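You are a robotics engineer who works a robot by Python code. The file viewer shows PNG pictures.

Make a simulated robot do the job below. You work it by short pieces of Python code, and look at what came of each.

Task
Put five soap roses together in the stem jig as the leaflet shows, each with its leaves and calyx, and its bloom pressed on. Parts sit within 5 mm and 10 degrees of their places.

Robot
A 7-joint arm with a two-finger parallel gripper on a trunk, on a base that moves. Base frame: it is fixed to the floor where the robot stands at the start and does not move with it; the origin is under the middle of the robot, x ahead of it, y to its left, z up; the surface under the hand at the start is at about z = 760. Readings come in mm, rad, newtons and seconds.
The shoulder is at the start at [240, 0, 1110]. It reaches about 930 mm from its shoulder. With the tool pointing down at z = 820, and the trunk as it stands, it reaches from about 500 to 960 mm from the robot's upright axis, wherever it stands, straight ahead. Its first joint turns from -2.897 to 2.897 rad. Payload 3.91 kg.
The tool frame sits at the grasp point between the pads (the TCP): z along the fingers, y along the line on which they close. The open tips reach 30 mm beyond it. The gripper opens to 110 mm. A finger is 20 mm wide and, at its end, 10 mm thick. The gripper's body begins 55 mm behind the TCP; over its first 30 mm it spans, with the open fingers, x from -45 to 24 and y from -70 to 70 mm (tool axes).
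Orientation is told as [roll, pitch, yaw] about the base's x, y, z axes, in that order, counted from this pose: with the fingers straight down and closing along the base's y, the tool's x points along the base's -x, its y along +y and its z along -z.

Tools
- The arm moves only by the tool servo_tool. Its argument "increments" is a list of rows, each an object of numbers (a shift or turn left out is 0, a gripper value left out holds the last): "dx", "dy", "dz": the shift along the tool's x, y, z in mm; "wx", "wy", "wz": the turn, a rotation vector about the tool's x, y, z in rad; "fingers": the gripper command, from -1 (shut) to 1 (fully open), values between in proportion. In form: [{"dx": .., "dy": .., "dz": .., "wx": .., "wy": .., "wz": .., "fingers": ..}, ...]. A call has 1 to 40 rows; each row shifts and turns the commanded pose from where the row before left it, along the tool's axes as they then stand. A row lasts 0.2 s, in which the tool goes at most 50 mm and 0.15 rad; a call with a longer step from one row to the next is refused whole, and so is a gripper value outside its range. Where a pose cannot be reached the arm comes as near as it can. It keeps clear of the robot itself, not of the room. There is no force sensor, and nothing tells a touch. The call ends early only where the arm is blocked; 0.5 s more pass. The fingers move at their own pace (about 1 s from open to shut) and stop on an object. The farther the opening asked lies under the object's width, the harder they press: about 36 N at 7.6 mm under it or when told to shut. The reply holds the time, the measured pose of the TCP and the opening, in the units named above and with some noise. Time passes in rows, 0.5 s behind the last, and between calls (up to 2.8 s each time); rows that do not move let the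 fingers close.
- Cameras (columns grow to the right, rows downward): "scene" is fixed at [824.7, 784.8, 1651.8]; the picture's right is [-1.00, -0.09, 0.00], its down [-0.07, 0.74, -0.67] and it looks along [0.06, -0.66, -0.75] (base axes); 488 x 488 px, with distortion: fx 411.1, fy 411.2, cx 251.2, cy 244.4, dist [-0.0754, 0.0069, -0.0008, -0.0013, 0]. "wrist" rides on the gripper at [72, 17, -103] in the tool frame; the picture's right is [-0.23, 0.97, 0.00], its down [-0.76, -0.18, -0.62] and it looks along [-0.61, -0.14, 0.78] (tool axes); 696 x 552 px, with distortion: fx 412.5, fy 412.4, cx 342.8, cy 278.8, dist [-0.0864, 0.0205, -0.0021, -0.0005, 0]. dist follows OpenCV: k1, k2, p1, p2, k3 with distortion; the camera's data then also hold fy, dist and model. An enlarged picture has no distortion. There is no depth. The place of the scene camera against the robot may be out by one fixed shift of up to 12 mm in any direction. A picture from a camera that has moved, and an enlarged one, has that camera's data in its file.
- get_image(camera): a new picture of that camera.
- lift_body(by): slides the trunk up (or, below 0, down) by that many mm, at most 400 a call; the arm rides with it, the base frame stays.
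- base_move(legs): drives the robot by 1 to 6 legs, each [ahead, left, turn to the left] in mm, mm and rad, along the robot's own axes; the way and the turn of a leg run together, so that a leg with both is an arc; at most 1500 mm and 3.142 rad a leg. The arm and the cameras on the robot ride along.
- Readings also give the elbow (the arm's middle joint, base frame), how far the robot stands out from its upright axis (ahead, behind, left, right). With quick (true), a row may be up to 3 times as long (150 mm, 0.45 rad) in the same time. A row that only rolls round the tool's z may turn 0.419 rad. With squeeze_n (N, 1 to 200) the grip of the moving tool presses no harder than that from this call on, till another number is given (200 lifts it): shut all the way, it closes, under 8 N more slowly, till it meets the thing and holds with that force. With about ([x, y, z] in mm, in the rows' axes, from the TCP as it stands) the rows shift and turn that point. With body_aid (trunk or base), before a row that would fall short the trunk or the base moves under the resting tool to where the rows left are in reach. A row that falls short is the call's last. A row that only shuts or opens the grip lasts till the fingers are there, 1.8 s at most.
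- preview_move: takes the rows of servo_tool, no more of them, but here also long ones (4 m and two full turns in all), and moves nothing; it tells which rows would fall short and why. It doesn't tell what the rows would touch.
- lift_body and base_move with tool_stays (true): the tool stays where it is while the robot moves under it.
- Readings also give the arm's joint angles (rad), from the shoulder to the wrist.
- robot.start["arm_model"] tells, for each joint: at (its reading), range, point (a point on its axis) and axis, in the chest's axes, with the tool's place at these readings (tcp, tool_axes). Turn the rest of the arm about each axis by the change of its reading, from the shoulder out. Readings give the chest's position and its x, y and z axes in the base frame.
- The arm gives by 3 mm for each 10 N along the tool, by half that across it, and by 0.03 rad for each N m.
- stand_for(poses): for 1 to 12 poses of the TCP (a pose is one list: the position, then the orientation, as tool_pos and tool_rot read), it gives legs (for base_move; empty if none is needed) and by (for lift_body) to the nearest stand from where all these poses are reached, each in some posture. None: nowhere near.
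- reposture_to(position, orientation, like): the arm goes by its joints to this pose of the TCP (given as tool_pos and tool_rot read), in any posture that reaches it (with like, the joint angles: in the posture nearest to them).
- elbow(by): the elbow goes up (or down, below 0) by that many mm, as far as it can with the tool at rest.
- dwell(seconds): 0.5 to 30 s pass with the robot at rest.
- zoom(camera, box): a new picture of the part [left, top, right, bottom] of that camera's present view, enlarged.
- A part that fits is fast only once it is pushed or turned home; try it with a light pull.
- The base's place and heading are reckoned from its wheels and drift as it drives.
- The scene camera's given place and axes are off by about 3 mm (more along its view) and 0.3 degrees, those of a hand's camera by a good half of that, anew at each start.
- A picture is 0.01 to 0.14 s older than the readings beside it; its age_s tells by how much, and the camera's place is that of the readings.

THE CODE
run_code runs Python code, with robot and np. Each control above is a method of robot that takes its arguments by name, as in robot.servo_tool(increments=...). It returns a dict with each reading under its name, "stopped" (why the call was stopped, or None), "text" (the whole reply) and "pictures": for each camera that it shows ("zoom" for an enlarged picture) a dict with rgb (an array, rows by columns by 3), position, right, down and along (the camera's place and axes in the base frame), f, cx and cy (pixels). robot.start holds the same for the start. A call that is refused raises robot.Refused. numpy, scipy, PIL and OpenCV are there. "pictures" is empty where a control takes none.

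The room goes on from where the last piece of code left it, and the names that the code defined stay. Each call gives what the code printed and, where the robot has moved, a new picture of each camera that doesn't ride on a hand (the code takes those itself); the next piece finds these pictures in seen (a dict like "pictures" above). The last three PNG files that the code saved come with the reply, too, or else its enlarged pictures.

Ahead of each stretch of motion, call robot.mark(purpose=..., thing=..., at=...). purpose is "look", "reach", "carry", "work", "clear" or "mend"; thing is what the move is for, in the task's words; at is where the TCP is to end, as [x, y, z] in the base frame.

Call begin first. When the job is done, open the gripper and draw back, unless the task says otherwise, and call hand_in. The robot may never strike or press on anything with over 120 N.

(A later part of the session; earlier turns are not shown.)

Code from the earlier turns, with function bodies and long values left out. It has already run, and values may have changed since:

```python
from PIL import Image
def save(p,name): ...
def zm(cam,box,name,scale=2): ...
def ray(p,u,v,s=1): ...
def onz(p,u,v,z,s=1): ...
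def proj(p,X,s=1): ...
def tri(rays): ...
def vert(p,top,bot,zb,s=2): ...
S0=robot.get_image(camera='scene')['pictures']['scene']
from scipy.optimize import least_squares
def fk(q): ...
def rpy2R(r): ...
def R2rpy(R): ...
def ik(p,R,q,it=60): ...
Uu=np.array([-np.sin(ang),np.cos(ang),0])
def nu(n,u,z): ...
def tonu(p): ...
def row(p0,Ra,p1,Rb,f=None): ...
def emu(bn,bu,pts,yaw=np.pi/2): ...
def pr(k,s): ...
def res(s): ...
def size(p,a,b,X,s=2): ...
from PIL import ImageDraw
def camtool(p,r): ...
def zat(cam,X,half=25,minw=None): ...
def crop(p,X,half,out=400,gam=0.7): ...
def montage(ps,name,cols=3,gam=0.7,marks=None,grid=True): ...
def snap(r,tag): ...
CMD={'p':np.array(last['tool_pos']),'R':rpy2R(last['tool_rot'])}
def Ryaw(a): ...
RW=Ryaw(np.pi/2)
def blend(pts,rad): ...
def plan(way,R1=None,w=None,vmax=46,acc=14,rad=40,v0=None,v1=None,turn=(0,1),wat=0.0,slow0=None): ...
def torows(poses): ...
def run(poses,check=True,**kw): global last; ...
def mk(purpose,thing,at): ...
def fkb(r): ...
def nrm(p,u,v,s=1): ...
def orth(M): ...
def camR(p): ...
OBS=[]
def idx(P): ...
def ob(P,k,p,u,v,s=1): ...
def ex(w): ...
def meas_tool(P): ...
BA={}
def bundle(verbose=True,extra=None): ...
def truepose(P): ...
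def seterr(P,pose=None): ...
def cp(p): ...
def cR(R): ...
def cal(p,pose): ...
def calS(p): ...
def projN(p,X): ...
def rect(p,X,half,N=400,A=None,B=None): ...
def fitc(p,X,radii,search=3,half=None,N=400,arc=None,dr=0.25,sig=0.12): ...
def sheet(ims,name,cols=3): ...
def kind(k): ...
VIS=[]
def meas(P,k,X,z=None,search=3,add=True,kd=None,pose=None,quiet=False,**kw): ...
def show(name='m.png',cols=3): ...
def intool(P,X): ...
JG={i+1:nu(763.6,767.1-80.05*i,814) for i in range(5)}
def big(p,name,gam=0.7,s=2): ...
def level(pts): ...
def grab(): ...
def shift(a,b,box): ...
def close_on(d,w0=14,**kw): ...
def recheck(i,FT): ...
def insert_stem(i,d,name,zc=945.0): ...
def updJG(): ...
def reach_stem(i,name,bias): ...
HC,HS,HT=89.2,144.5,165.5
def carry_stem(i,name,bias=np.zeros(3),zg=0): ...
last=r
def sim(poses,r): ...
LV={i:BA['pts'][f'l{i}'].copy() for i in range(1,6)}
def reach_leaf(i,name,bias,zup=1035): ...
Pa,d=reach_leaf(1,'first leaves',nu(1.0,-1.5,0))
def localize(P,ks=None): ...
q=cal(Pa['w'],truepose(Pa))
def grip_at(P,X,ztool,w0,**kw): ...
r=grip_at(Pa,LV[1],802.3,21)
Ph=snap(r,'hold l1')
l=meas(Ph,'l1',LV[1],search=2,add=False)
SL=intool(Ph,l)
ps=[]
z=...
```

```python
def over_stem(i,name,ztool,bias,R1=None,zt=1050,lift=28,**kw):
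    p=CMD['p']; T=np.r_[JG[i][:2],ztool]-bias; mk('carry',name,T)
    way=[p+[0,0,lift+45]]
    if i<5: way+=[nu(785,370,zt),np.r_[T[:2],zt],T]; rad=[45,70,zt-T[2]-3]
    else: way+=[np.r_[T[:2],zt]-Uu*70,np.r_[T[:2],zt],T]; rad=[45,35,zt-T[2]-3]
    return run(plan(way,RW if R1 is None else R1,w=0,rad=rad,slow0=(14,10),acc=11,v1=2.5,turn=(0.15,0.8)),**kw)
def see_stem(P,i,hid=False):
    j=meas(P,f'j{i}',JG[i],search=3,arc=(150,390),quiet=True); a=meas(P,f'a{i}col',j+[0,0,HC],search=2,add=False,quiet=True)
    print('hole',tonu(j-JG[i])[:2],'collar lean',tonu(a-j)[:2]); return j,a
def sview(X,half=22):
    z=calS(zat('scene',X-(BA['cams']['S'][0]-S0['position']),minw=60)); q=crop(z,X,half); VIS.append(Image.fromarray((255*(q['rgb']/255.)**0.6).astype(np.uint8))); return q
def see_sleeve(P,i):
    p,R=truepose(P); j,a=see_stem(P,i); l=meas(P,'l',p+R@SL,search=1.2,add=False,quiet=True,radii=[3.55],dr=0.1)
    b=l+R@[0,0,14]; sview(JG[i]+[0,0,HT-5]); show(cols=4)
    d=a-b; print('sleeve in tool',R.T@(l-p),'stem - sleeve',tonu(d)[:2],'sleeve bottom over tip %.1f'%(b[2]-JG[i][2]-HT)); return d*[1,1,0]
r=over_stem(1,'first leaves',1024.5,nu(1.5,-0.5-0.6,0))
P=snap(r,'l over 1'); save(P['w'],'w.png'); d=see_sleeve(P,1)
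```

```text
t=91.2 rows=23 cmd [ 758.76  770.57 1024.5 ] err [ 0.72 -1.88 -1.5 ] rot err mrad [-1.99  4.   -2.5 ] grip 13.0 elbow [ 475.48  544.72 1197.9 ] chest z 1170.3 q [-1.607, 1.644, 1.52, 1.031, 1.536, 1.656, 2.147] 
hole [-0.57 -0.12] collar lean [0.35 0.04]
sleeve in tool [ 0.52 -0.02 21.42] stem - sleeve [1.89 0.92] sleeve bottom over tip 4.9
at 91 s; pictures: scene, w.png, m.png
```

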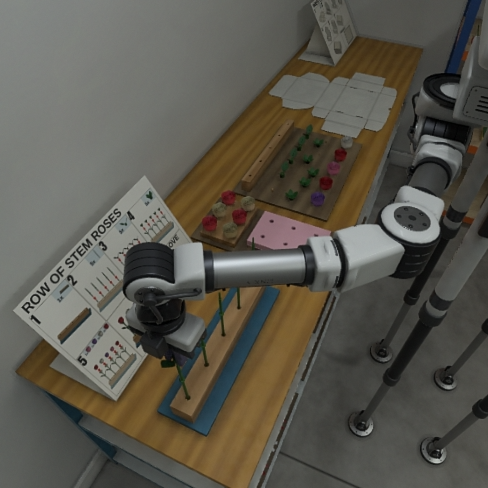

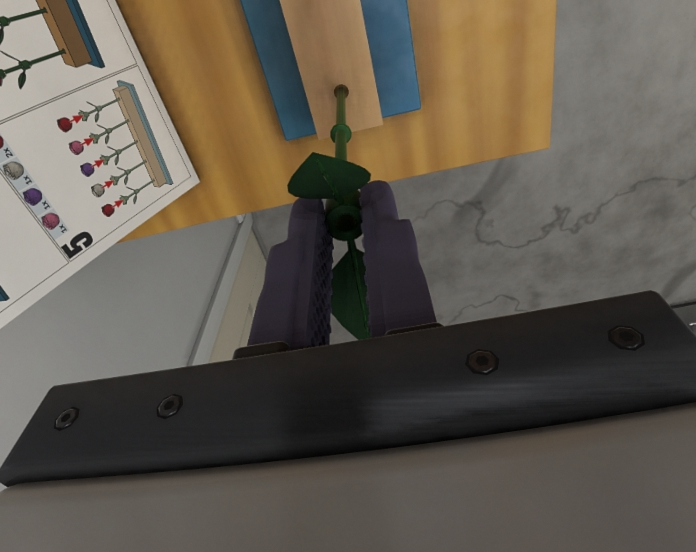

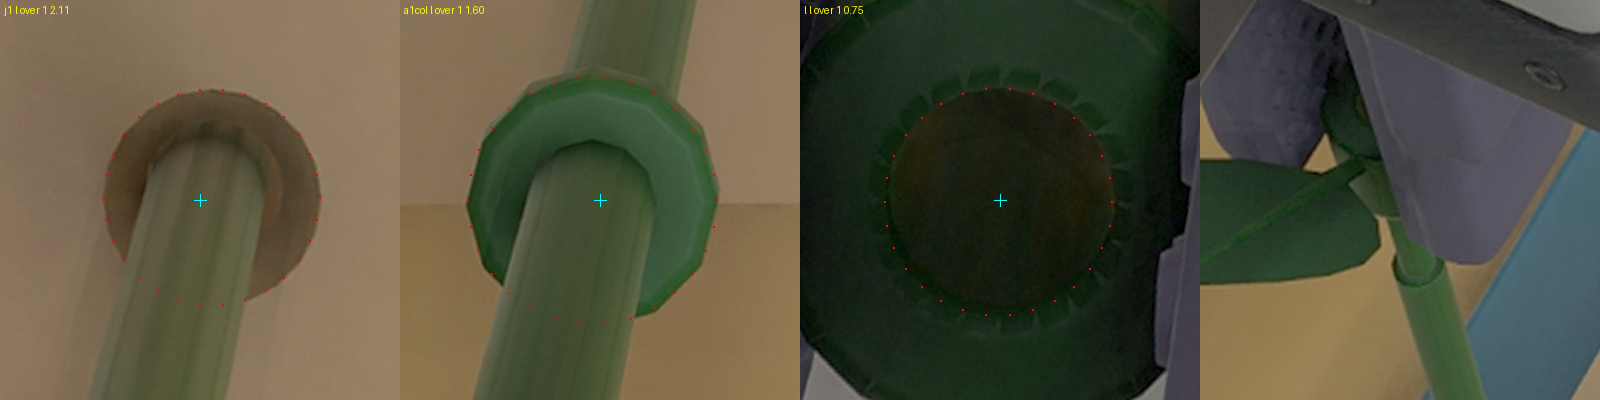

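```python
def shift_down(d,dz,w=0,vmax=10,first=1.0,acc=4,**kw):
    p=CMD['p']; T=p+d*[1,1,0]-[0,0,dz]; poses=[]
    if np.linalg.norm(d[:2])>0.25: poses=[(p+d*[1,1,0]-[0,0,first],CMD['R'],w)]
    CMD['p']=poses[-1][0] if poses else p
    if CMD['p'][2]-T[2]>0.05: poses+=plan([T],w=w,vmax=vmax,acc=acc,v0=2,v1=2.5)
    CMD['p']=p
    return run(poses,check=False,**kw)
mk('carry','first leaves',CMD['p']+d-[0,0,22])
r=shift_down(d,22)
P=snap(r,'l on 1'); save(P['w'],'w.png'); d=see_sleeve(P,1)
```

```text
t=92.7 rows=5 cmd [ 760.66  771.49 1002.5 ] err [ 1.04 -2.46 -0.1 ] rot err mrad [-1.99  4.   -2.5 ] grip 13.0 elbow [ 478.49  546.72 1186.5 ] chest z 1170.3 q [-1.606, 1.616, 1.538, 1.035, 1.55, 1.627, 2.143] 
hole [ 0.35 -0.84] collar lean [0.44 0.15]
sleeve in tool [ 0.51  0.01 21.42] stem - sleeve [0.25 0.75] sleeve bottom over tip -15.6
at 93 s; pictures: scene, w.png, m.png
```

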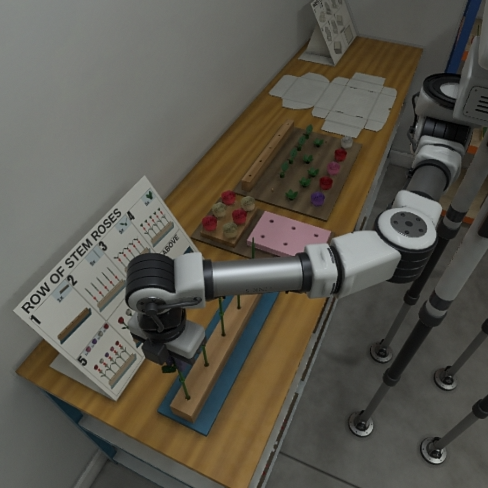

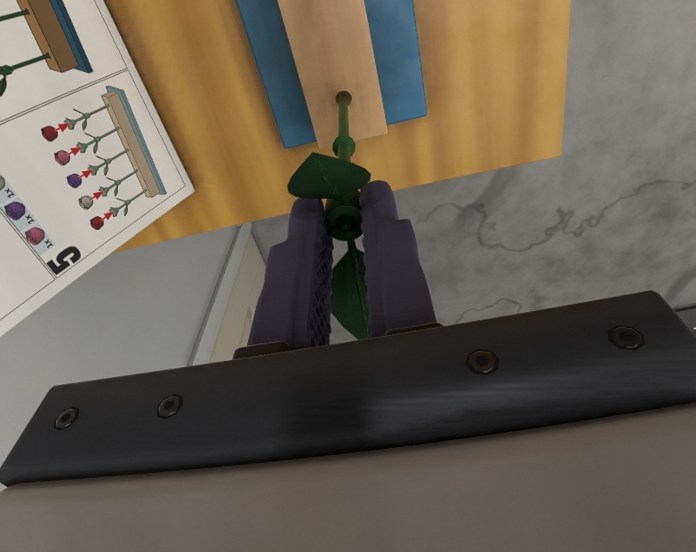

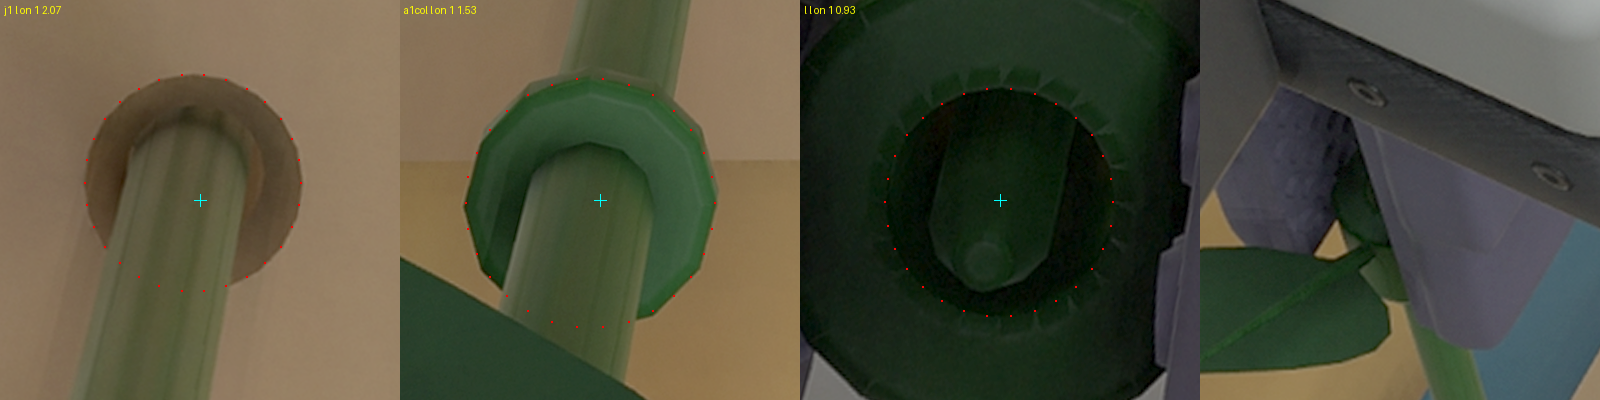

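```python
mk('work','first leaves',CMD['p']+d-[0,0,11])
r=shift_down(nu(0.2,0.85,0),11,vmax=5)
P=snap(r,'l on 1 b'); p,R=meas_tool(P); print(tonu(p),'bottom under shoulder',JG[1][2]+HS-(p[2]-35.4))
g=robot.zoom(camera='wrist',box=[285,140,401,262])['pictures']['zoom']; big(g,'z1.png',0.5,1)
```

```text
t=94.0 rows=4 cmd [760.86 772.34 991.5 ] err [ 0.43 -1.23  0.2 ] rot err mrad [-1.99  4.   -2.5 ] grip 13.0 elbow [ 484.34  546.65 1179.6 ] chest z 1170.3 q [-1.602, 1.602, 1.546, 1.028, 1.557, 1.613, 2.147] 
[761.62 770.97 991.5 ] bottom under shoulder 5.778980959301975
at 94 s; pictures: scene, z1.png
```

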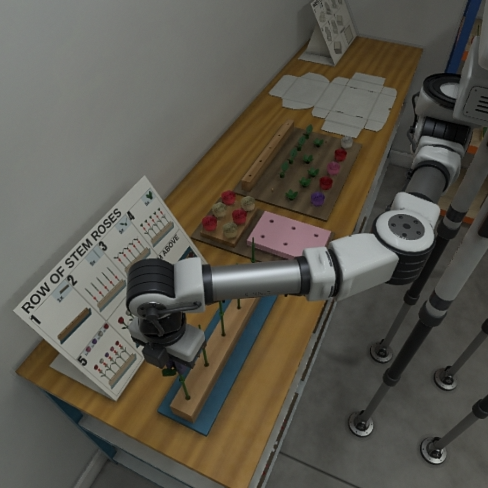

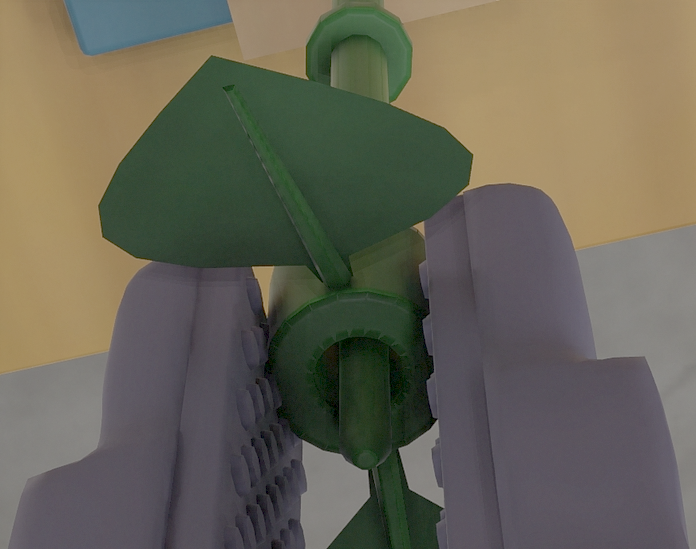

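```python
T=np.r_[(CMD['p']+nu(-0.4,-0.6,0))[:2],938.0]; mk('work','first leaves',T)
r=run(plan([T],w=0,vmax=16,acc=5,v0=4,v1=3))
P=snap(r,'l home 1'); p,R=meas_tool(P); print(tonu(p),'bottom over collar',(p[2]-35.4)-JG[1][2]-HC)
meas(P,'j1',JG[1],search=3,arc=(150,390)); l=meas(P,'l',p+R@SL,search=1.2,add=False,radii=[7.45],dr=0.1); print(R.T@(l-p))
sview(JG[1]+[0,0,HC+5]); show()
g=robot.zoom(camera='wrist',box=[265,100,421,300])['pictures']['zoom']; big(g,'z1.png',0.5,1)
```

```text
t=95.6 rows=6 cmd [760.46 771.74 938.  ] err [ 0.45 -2.88  3.7 ] rot err mrad [-1.   1.  -3.5] grip 13.0 elbow [ 477.12  547.3  1157.5 ] chest z 1170.5 q [-1.609, 1.538, 1.585, 1.04, 1.593, 1.543, 2.14] 
[760.32 768.7  942.21] bottom over collar 0.2319645752648256
j1 [760.13 768.78 817.38] d [-0.13 -0.69] r [5.34] score 1.87
l [760.29 768.15 920.79] d [0.03 0.05] r [7.43] score 0.64
[ 0.53 -0.   21.42]
at 96 s; pictures: scene, m.png, z1.png
```

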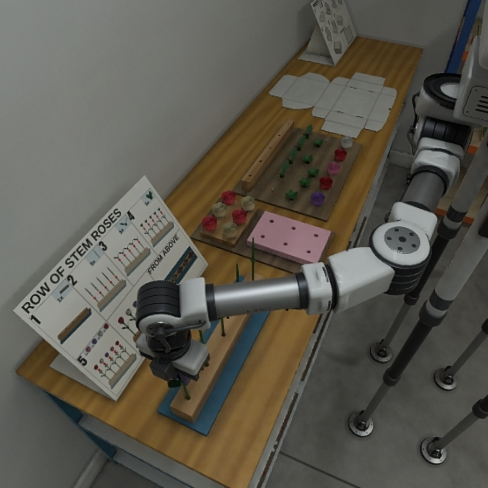

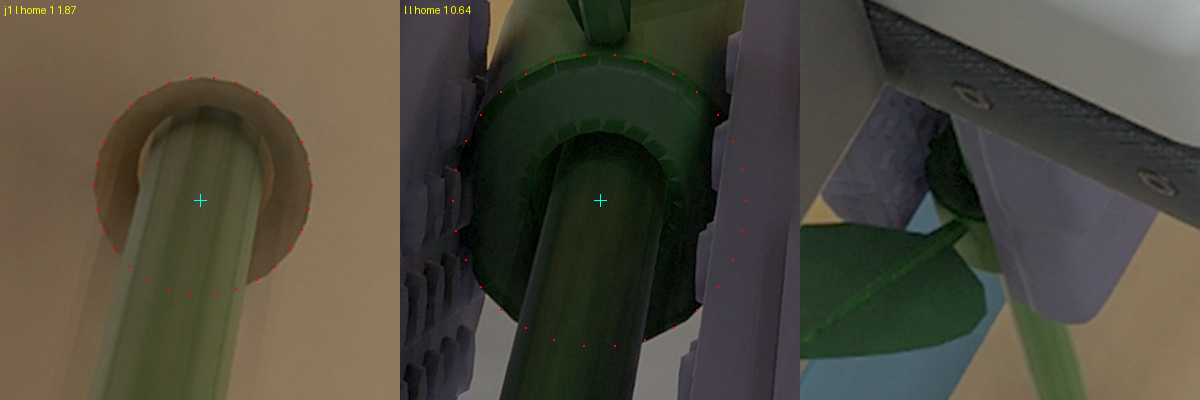

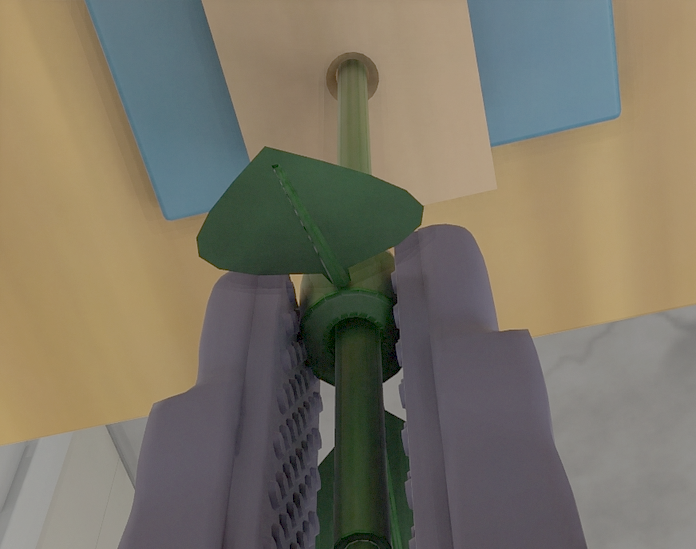

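```python
def release_leaf(i,name):
    T=CMD['p']+[0,0,2.5]; mk('clear',name,T)
    r=run([(T,CMD['R'],30),(T,CMD['R'],30)],check=False)
    P=snap(r,f'l rel {i}'); p,R=meas_tool(P)
    j=meas(P,f'j{i}',JG[i],search=3,arc=(150,390),quiet=True); l=meas(P,'l',j+[0,0,HC+14],search=2.5,add=False,radii=[7.45],dr=0.1,quiet=True); print('sleeve-hole',tonu(l-j))
    q=cal(P['w'],(p,R)); im=Image.fromarray((255*(rect(q,l+[0,0,26],50)/255.)**0.6).astype(np.uint8)); ImageDraw.Draw(im).line([200,0,200,400],fill='cyan'); VIS.append(im); show('m0.png'); return P
P=release_leaf(1,'first leaves'); save(P['w'],'w.png')
```

```text
t=96.5 rows=2 cmd [760.46 771.74 940.5 ] err [ 0.17 -2.98  0.1 ] rot err mrad [-1.   1.  -3.5] grip 30.0 elbow [ 476.3   546.91 1157.7 ] chest z 1170.3 q [-1.614, 1.538, 1.587, 1.047, 1.593, 1.543, 2.138] 
sleeve-hole [  1.18   0.11 103.2 ]
at 97 s; pictures: scene, m0.png, w.png
```

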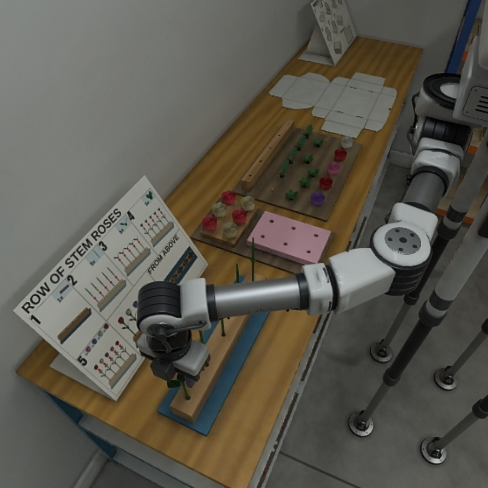

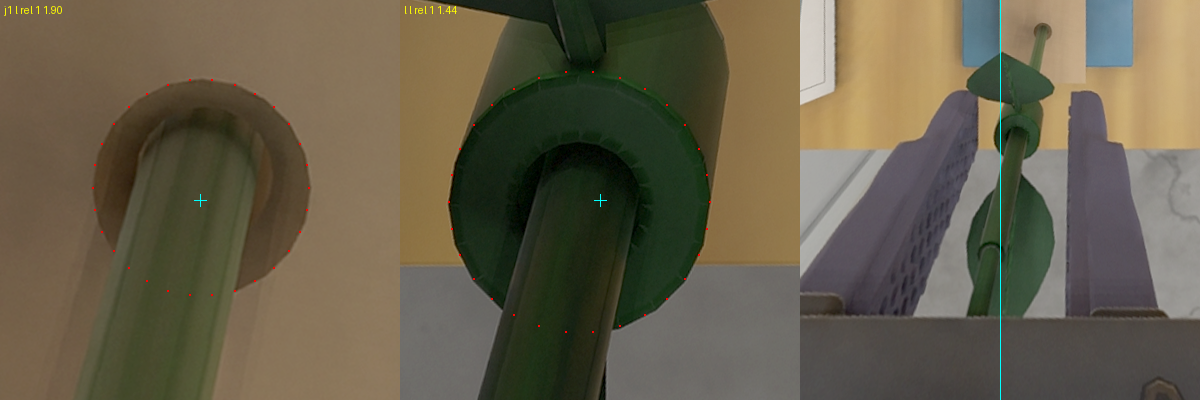

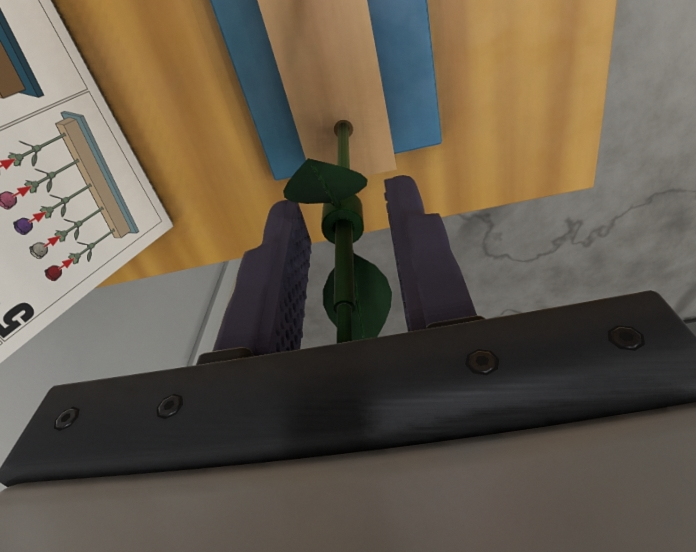

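```python
def tray_loc(P,i):
    p,R=meas_tool(P)
    ks=[f'r{i}']+[k for k in ('c1','c2','c3','c4','c5') if k not in GONE and abs((BA['pts'][k]-p)@Uu)<45]
    for k in ks:
        try: meas(P,k,BA['pts'][k],search=2.2,quiet=True,**({'arc':(0,356)} if k[0]=='r' else {}))
        except Exception as e: print(k,e)
    return localize(P)
GONE=set()
def leaf_pick(i,name,bias):
    P,d=reach_leaf(i,name,bias); tray_loc(P,i); print('in tool',intool(P,LV[i]))
    q=cal(P['w'],truepose(P)); im=Image.fromarray((255*(rect(q,LV[i]+[0,0,26],50)/255.)**0.6).astype(np.uint8)); ImageDraw.Draw(im).line([200,0,200,400],fill='cyan'); VIS.append(im)
    show(cols=5); return P
Pa=leaf_pick(2,'second leaves',nu(-1.5,-1.5,1.5)); save(Pa['w'],'w.png')
```

```text
t=101.9 rows=25 cmd [871.33 -21.75 801.87] err [ 1.12 -2.72 -1.87] rot err mrad [-1.   2.  -3.5] grip 30.0 elbow [ 782.93  313.74 1093.2 ] chest z 1168.2 q [-0.469, 1.384, 1.855, 1.826, 1.827, 1.351, 0.162] 
l2 [869.87 -23.07 782.87] d [0.04 0.18] r [7.44 3.57] score 1.04
in tool [-1.62  2.34 16.19] tool [872.24 -24.69 799.05]
localized [872.08 -25.11 799.3 ] shift [-0.16 -0.42  0.25] res 0.8 ['l2', 'r2', 'c2', 'c3']
in tool [-1.86  2.21 16.44]
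at 102 s; pictures: scene, m.png, w.png
```

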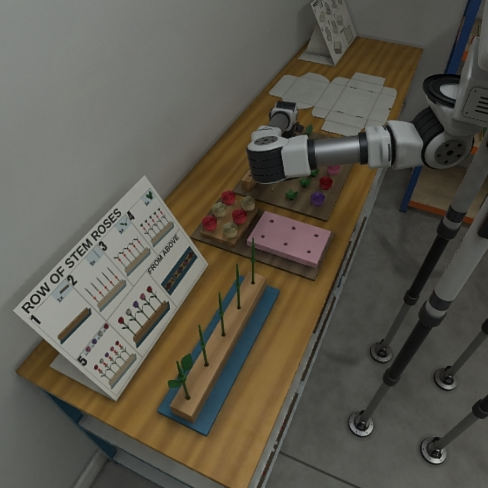

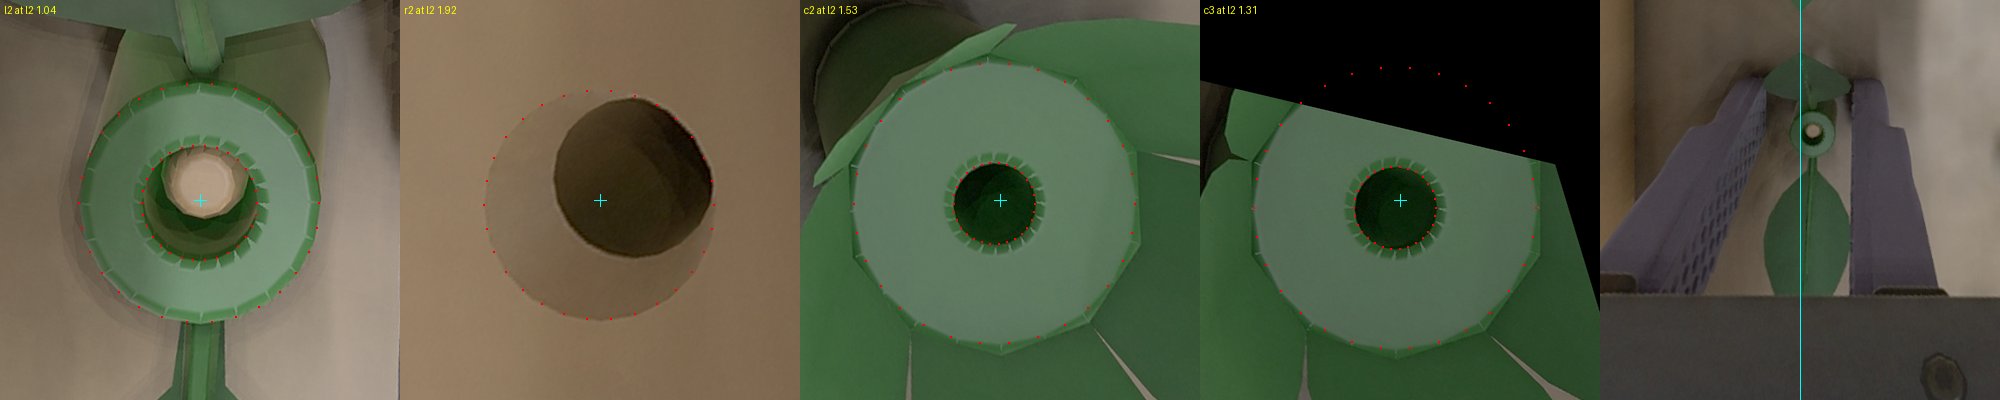

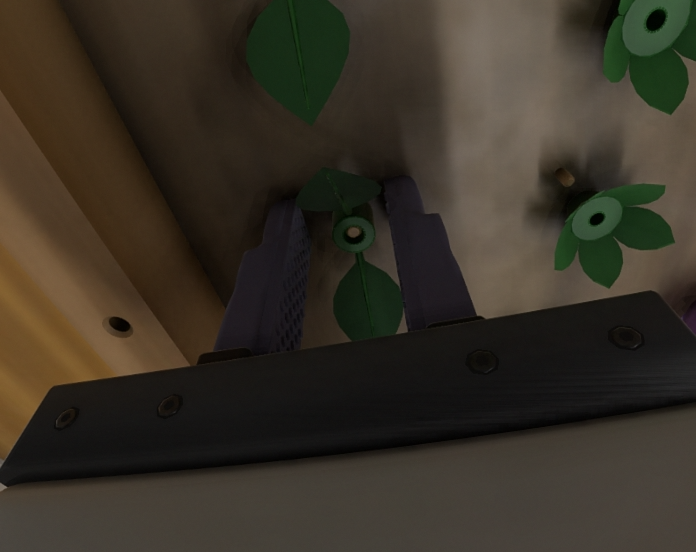

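```python
def leaf_grip(P,i):
    global SL
    r=grip_at(P,LV[i],803.0,21)
    Ph=snap(r,f'hold l{i}'); tray_loc(Ph,i); VIS.clear()
    l=meas(Ph,'l',LV[i],search=2,add=False); SL=intool(Ph,l); print('sleeve top in tool',SL); assert 11.5<r['grip_width']<16; return Ph
Ph=leaf_grip(Pa,2)
r=over_stem(2,'second leaves',JG[2][2]+HT+14+SL[2]+6,nu(0.8,-1.0-SL[0],-0.5))
P=snap(r,'l over 2'); save(P['w'],'w.png'); d=see_sleeve(P,2)
```

```text
t=103.0 rows=3 cmd [869.07 -19.89 805.57] err [ 1.43 -3.56 -2.07] rot err mrad [-2.   1.  -3.5] grip 13.1 elbow [ 782.81  315.28 1094.2 ] chest z 1168.2 q [-0.48, 1.389, 1.852, 1.843, 1.826, 1.354, 0.155] 
localized [869.14 -23.01 803.01] shift [-0.91  0.05 -0.45] res 0.1 ['r2', 'c2']
l [869.1  -23.14 782.87] d [-0.72  0.12] r [7.46 3.61] score 0.69
sleeve top in tool [ 0.11  0.   20.14]
t=108.1 rows=23 cmd [ 759.69  690.7  1023.53] err [-1.49 -1.07 -0.53] rot err mrad [-2.   1.  -3.5] grip 13.0 elbow [ 430.05  545.89 1188.8 ] chest z 1168.5 q [-1.74, 1.621, 1.475, 1.421, 1.536, 1.676, 1.888] 
hole [ 0.21 -0.26] collar lean [-0.28  0.32]
sleeve in tool [ 0.06 -0.05 20.14] stem - sleeve [1.7  0.01] sleeve bottom over tip 6.2
at 108 s; pictures: scene, w.png, m.png
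```

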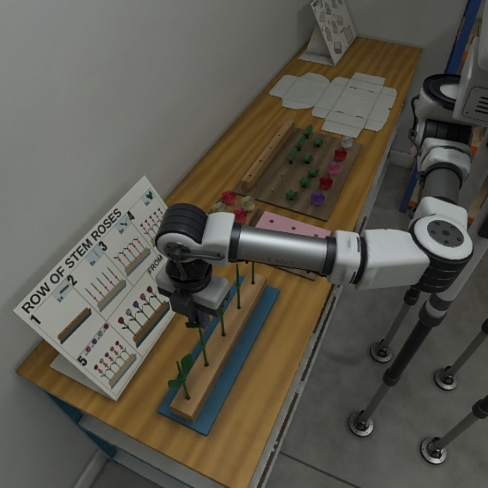

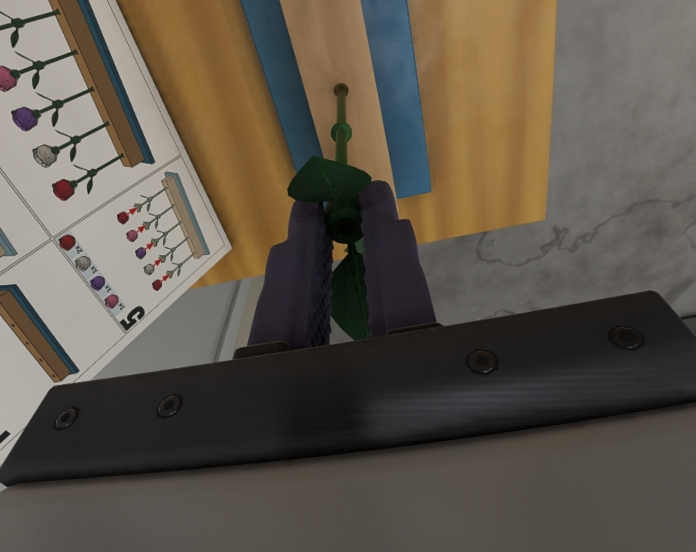

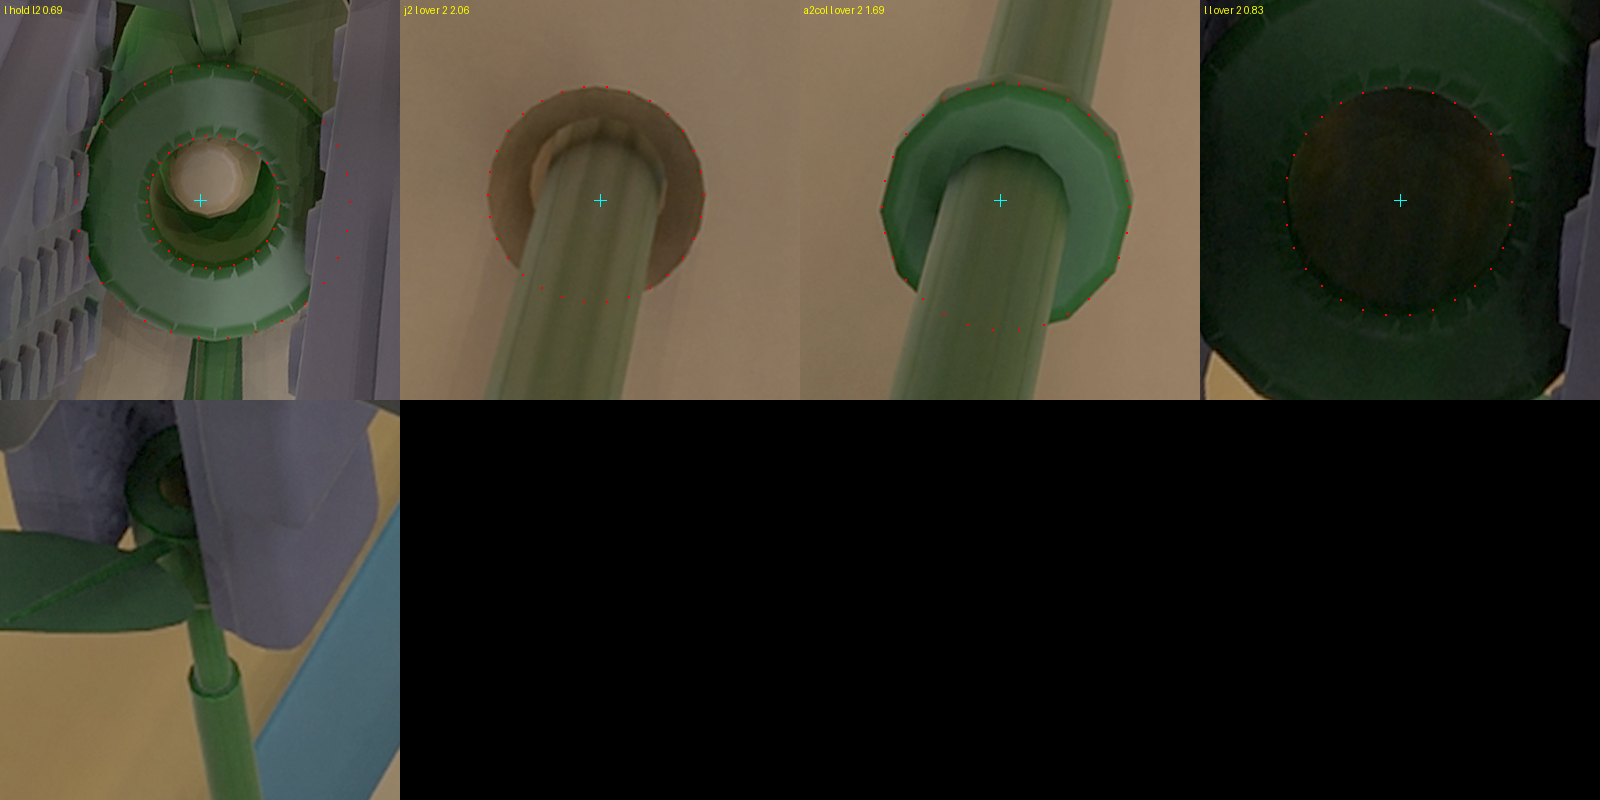

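```python
def thread_leaf(i,name,d,P):
    p,R=truepose(P); h=p[2]-SL[2]-14-JG[i][2]-HT
    mk('carry',name,CMD['p']+d-[0,0,h+16]); r=shift_down(d,h+16)
    P=snap(r,f'l on {i}'); d=see_sleeve(P,i); p,R=truepose(P); e0=p[2]-CMD['p'][2]; h=p[2]-SL[2]-14-JG[i][2]-HS
    if np.linalg.norm(d)>1.8 or h>9: print('OFF'); return P
    mk('work',name,CMD['p']+d-[0,0,h+6]); r=shift_down(d*0.75 if np.linalg.norm(d)>0.4 else 0*d,h+6,vmax=5)
    P=snap(r,f'l on {i} b'); p,R=meas_tool(P); under=JG[i][2]+HS-(p[2]-SL[2]-14); print('bottom under shoulder %.1f'%under)
    if under<2.5: print('CAUGHT'); return P
    j=meas(P,f'j{i}',JG[i],search=3,arc=(150,390),quiet=True); VIS.clear(); d=(j-(p+R@(SL+[0,0,7])))*[1,1,0]; print('hole - sleeve',tonu(d))
    T=CMD['p']+0.6*d; T[2]-=p[2]-(JG[i][2]+HC+14+SL[2])+3.5; mk('work',name,T)
    r=run(plan([T],w=0,vmax=16,acc=5,v0=4,v1=3),check=False)
    P=snap(r,f'l home {i}'); p,R=meas_tool(P); gap=p[2]-SL[2]-14-JG[i][2]-HC; print('bottom over collar %.1f'%gap)
    if gap>2: print('NOT HOME'); return P
    return release_leaf(i,name)
P=thread_leaf(2,'second leaves',d,P); save(P['w'],'w.png')
```

```text
t=109.4 rows=5 cmd [ 761.38  690.71 1001.35] err [ 0.69  0.28 -0.95] rot err mrad [-2.   2.  -3.5] grip 13.0 elbow [ 432.82  549.19 1177.7 ] chest z 1168.4 q [-1.733, 1.593, 1.501, 1.419, 1.56, 1.646, 1.887] 
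hole [ 0.1  -0.49] collar lean [-0.2   0.26]
sleeve in tool [ 0.06 -0.02 20.14] stem - sleeve [-1.72 -0.56] sleeve bottom over tip -15.7
OFF
at 110 s; pictures: scene, m.png, w.png
```

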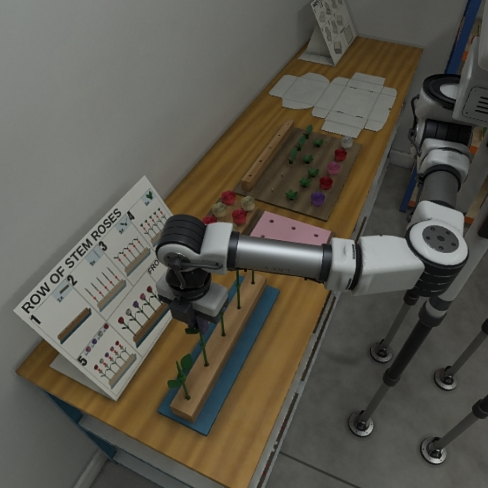

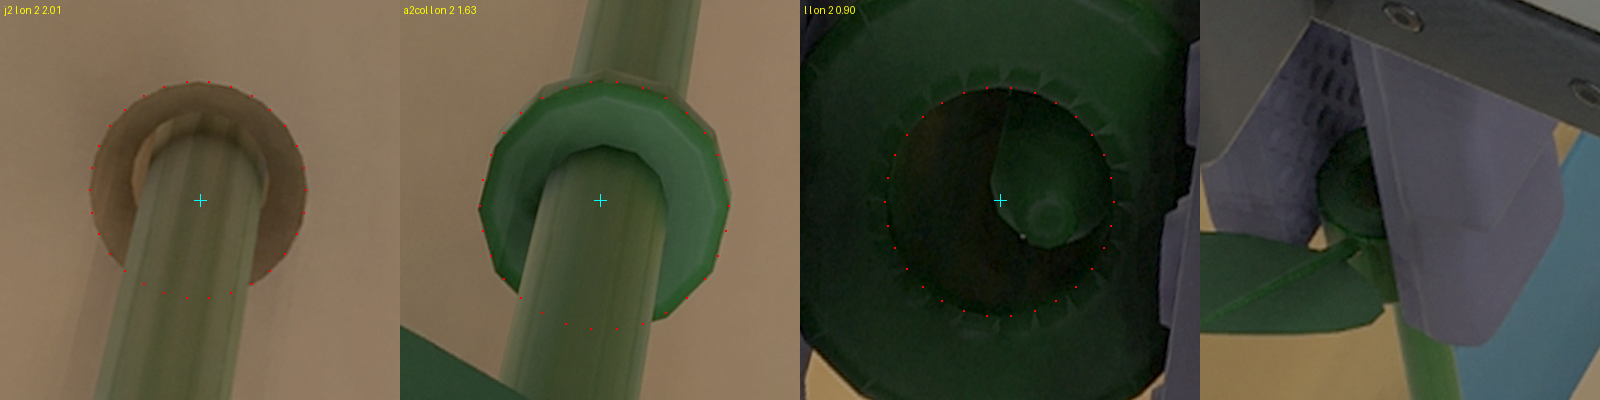

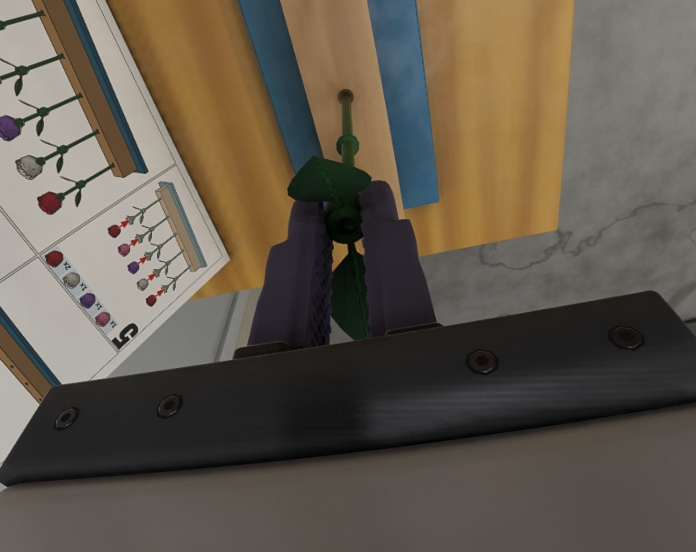

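```python
d=nu(-1.72,-0.56,0); T=CMD['p']+0.65*d-[0,0,2]; mk('carry','second leaves',T)
r=run([(T,CMD['R'],0)],check=False)
P=snap(r,'l on 2 a'); d=see_sleeve(P,2)
```

```text
t=110.4 rows=1 cmd [760.26 690.35 999.35] err [ 0.28 -1.06  0.15] rot err mrad [-2.   1.  -3.5] grip 13.0 elbow [ 430.42  546.34 1177.7 ] chest z 1168.5 q [-1.738, 1.592, 1.503, 1.426, 1.562, 1.642, 1.883] 
hole [ 0.28 -1.08] collar lean [-0.32  0.43]
sleeve in tool [ 0.1  -0.07 20.14] stem - sleeve [-0.5   0.18] sleeve bottom over tip -17.8
at 110 s; pictures: scene, m.png
```

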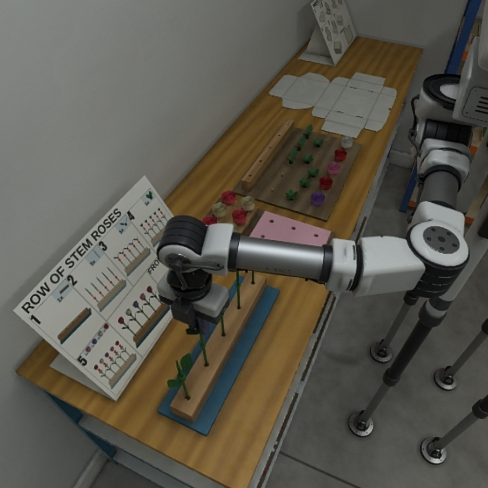

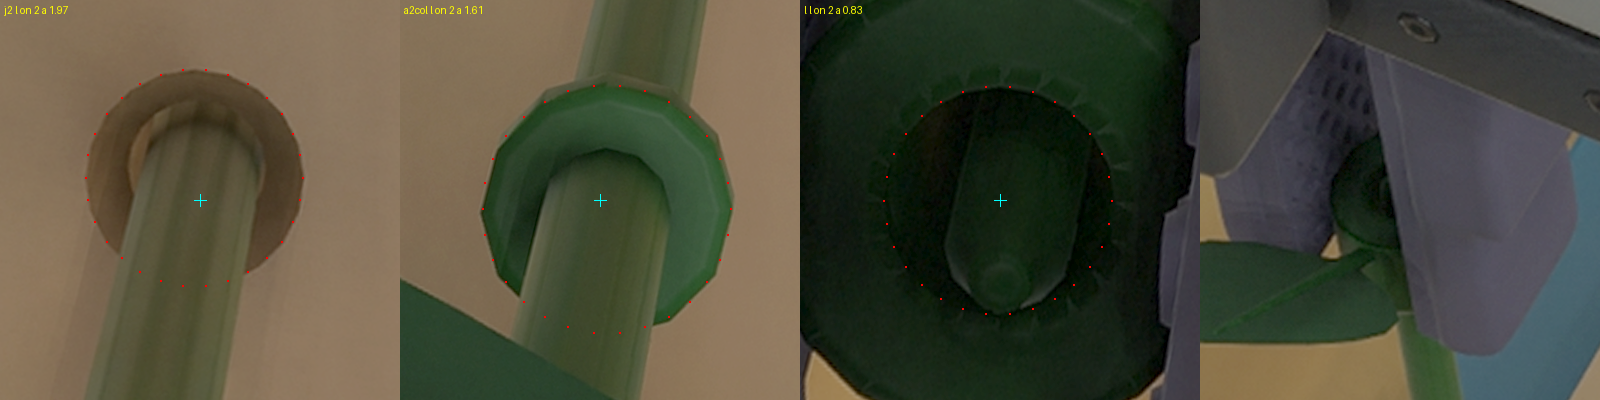

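```python
def seat_leaf(i,name,d,P):
    p,R=truepose(P); h=p[2]-SL[2]-14-JG[i][2]-HS
    mk('work',name,CMD['p']+d-[0,0,h+6]); r=shift_down(d,h+6,vmax=5)
    P=snap(r,f'l on {i} b'); p,R=meas_tool(P); under=JG[i][2]+HS-(p[2]-SL[2]-14); print('bottom under shoulder %.1f'%under)
    if under<2.5: print('CAUGHT'); return P
    j=meas(P,f'j{i}',JG[i],search=3,arc=(150,390),quiet=True); VIS.clear(); d=(j-(p+R@(SL+[0,0,7])))*[1,1,0]; print('hole - sleeve',tonu(d))
    T=CMD['p']+0.6*d; T[2]-=p[2]-(JG[i][2]+HC+14+SL[2])+3.5; mk('work',name,T)
    r=run(plan([T],w=0,vmax=16,acc=5,v0=4,v1=3),check=False)
    P=snap(r,f'l home {i}'); p,R=meas_tool(P); gap=p[2]-SL[2]-14-JG[i][2]-HC; print('bottom over collar %.1f'%gap)
    if gap>2: print('NOT HOME'); return P
    return release_leaf(i,name)
P=seat_leaf(2,'second leaves',d*0.6,P); save(P['w'],'w.png')
```

```text
t=111.5 rows=4 cmd [759.97 690.45 990.18] err [ 0.06 -2.41 -1.68] rot err mrad [-2.   1.  -3.5] grip 13.0 elbow [ 428.61  546.98 1172.7 ] chest z 1168.5 q [-1.74, 1.58, 1.513, 1.433, 1.571, 1.63, 1.88] 
bottom under shoulder 6.8
hole - sleeve [-0.38  0.96 -0.  ]
t=113.1 rows=6 cmd [759.74 691.03 938.23] err [ 0.6  -0.54  2.37] rot err mrad [-1.  -1.  -3.5] grip 13.0 elbow [ 430.58  546.5  1142.  ] chest z 1169.3 q [-1.742, 1.504, 1.557, 1.428, 1.641, 1.576, 1.888] 
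bottom over collar -0.1
t=113.9 rows=2 cmd [759.74 691.03 940.73] err [-0.84 -1.58 -1.23] rot err mrad [-1.  -1.  -3.5] grip 30.0 elbow [ 430.88  545.02 1144.  ] chest z 1169.2 q [-1.745, 1.504, 1.557, 1.433, 1.641, 1.576, 1.885] 
sleeve-hole [  0.03   0.39 103.2 ]
at 114 s; pictures: scene, m0.png, w.png
```

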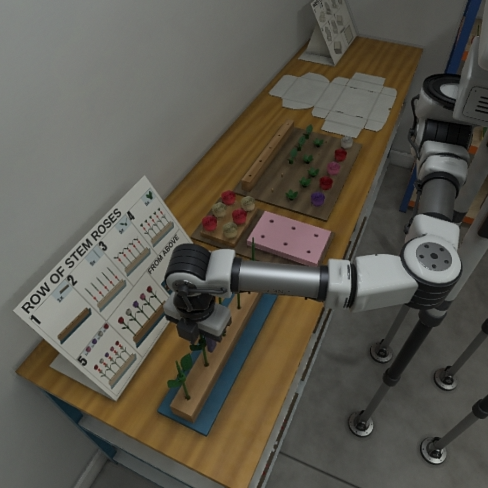

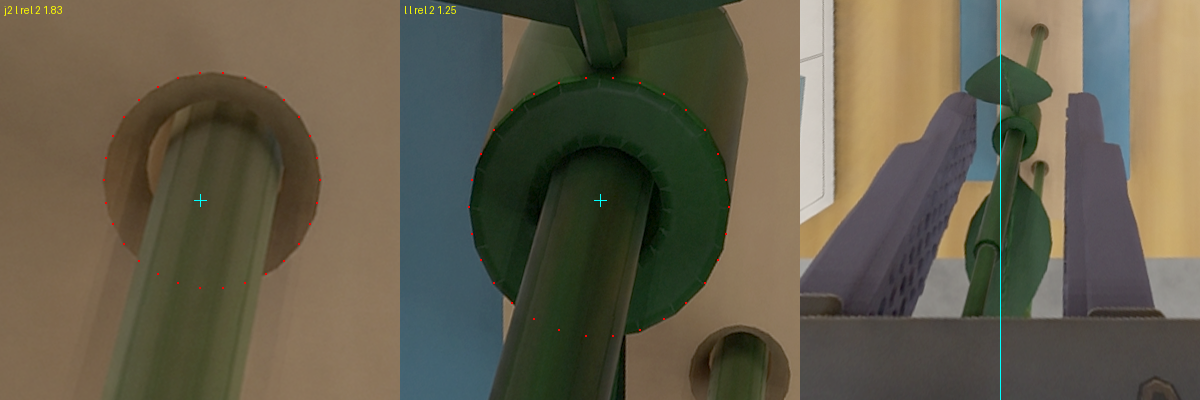

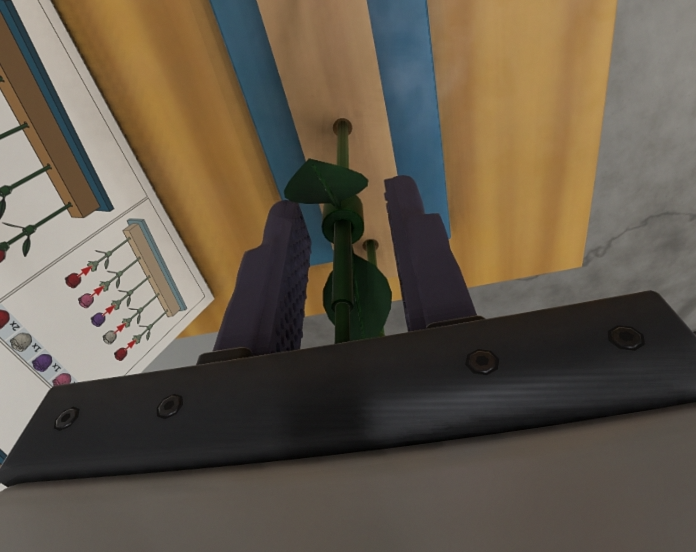

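```python
Pa=leaf_pick(3,'third leaves',nu(0.8,-2.3,-2.0)); save(Pa['w'],'w.png')
```

```text
t=120.0 rows=25 cmd [ 869.17 -105.17  805.34] err [-0.79 -2.51  0.86] rot err mrad [-1.  -1.  -3.5] grip 30.0 elbow [ 802.76  235.5  1091.5 ] chest z 1169.7 q [-0.25, 1.374, 1.801, 1.689, 1.799, 1.372, 0.087] 
l3 [ 870.88 -107.69  782.84] d [ 0.91 -0.23] r [7.44 3.57] score 1.06
in tool [-0.77 -2.75 24.1 ] tool [ 868.13 -108.45  806.95]
localized [ 867.2  -108.27  807.03] shift [-0.93  0.17  0.08] res 0.5 ['l3', 'r3', 'c3', 'c4']
in tool [-0.81 -2.78 24.18]
at 120 s; pictures: scene, m.png, w.png
```

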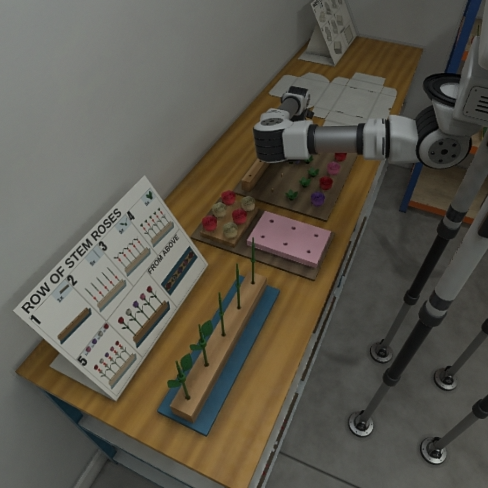

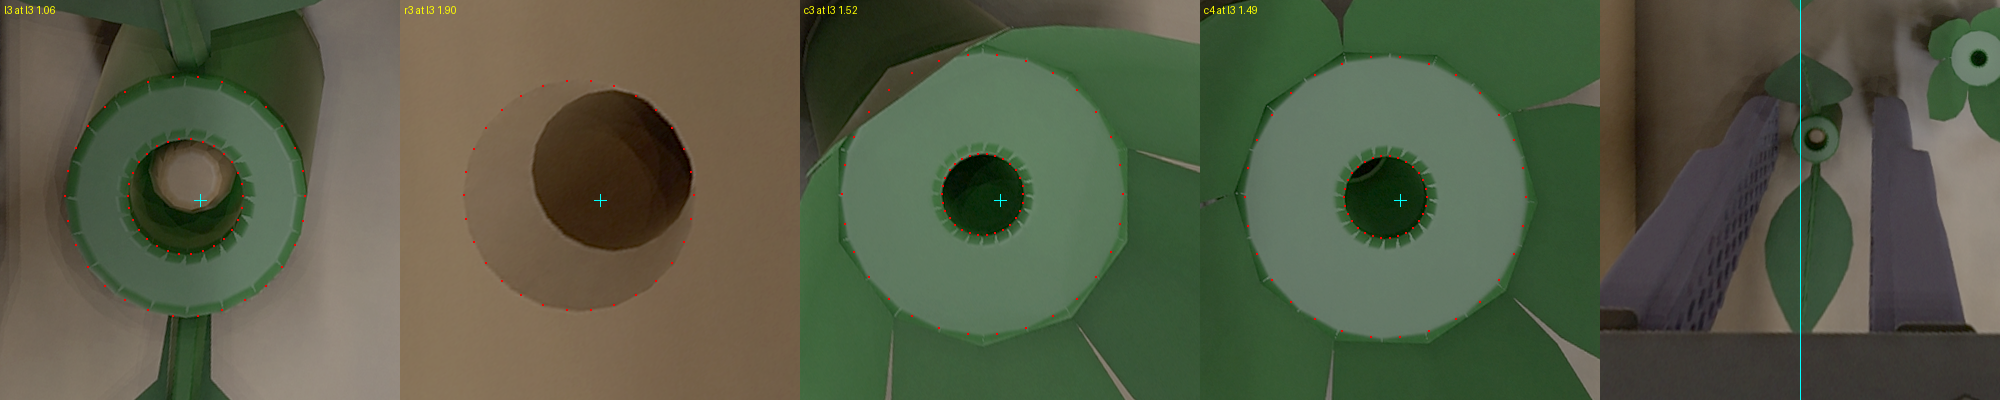

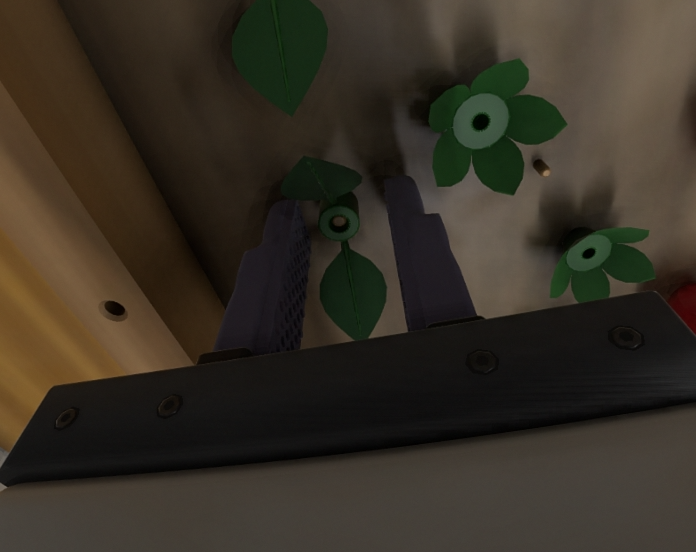

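```python
def grip_at(P,X,ztool,w0,gain=0.8,**kw):
    p,R=truepose(P); T=CMD['p']+np.r_[gain*(X-p)[:2],ztool-p[2]]
    return run([(T,CMD['R'],w0),(T,CMD['R'],w0),(T,CMD['R'],0)],check=False,**kw)
Ph=leaf_grip(Pa,3); VIS.clear()
r=over_stem(3,'third leaves',JG[3][2]+HT+14+SL[2]+6,nu(0.3,-1.0-SL[0],-0.5))
P=snap(r,'l over 3'); save(P['w'],'w.png'); d=see_sleeve(P,3)
```

```text
t=121.0 rows=3 cmd [ 871.38 -104.52  801.32] err [-0.86 -2.93  1.38] rot err mrad [-1.  -1.  -3.5] grip 13.1 elbow [ 801.85  236.87 1088.1 ] chest z 1169.7 q [-0.25, 1.368, 1.806, 1.677, 1.801, 1.367, 0.098] 
localized [ 870.29 -107.04  802.74] shift [-0.75  0.11  0.21] res 0.7 ['r3', 'c3', 'c4']
l [ 870.28 -107.37  782.84] d [0.32 0.1 ] r [7.4  3.59] score 0.72
sleeve top in tool [ 0.35 -0.   19.89]
t=126.0 rows=23 cmd [ 760.4   610.98 1023.26] err [-0.77  1.5   0.24] rot err mrad [-1.   1.  -3.5] grip 13.0 elbow [ 407.2  546.7 1192.9] chest z 1169.7 q [-1.805, 1.627, 1.47, 1.705, 1.503, 1.665, 1.665] 
hole [-0.53 -0.45] collar lean [0.07 0.2 ]
sleeve in tool [ 0.32 -0.03 19.89] stem - sleeve [ 1.18 -1.67] sleeve bottom over tip 7.6
at 126 s; pictures: scene, w.png, m.png
```

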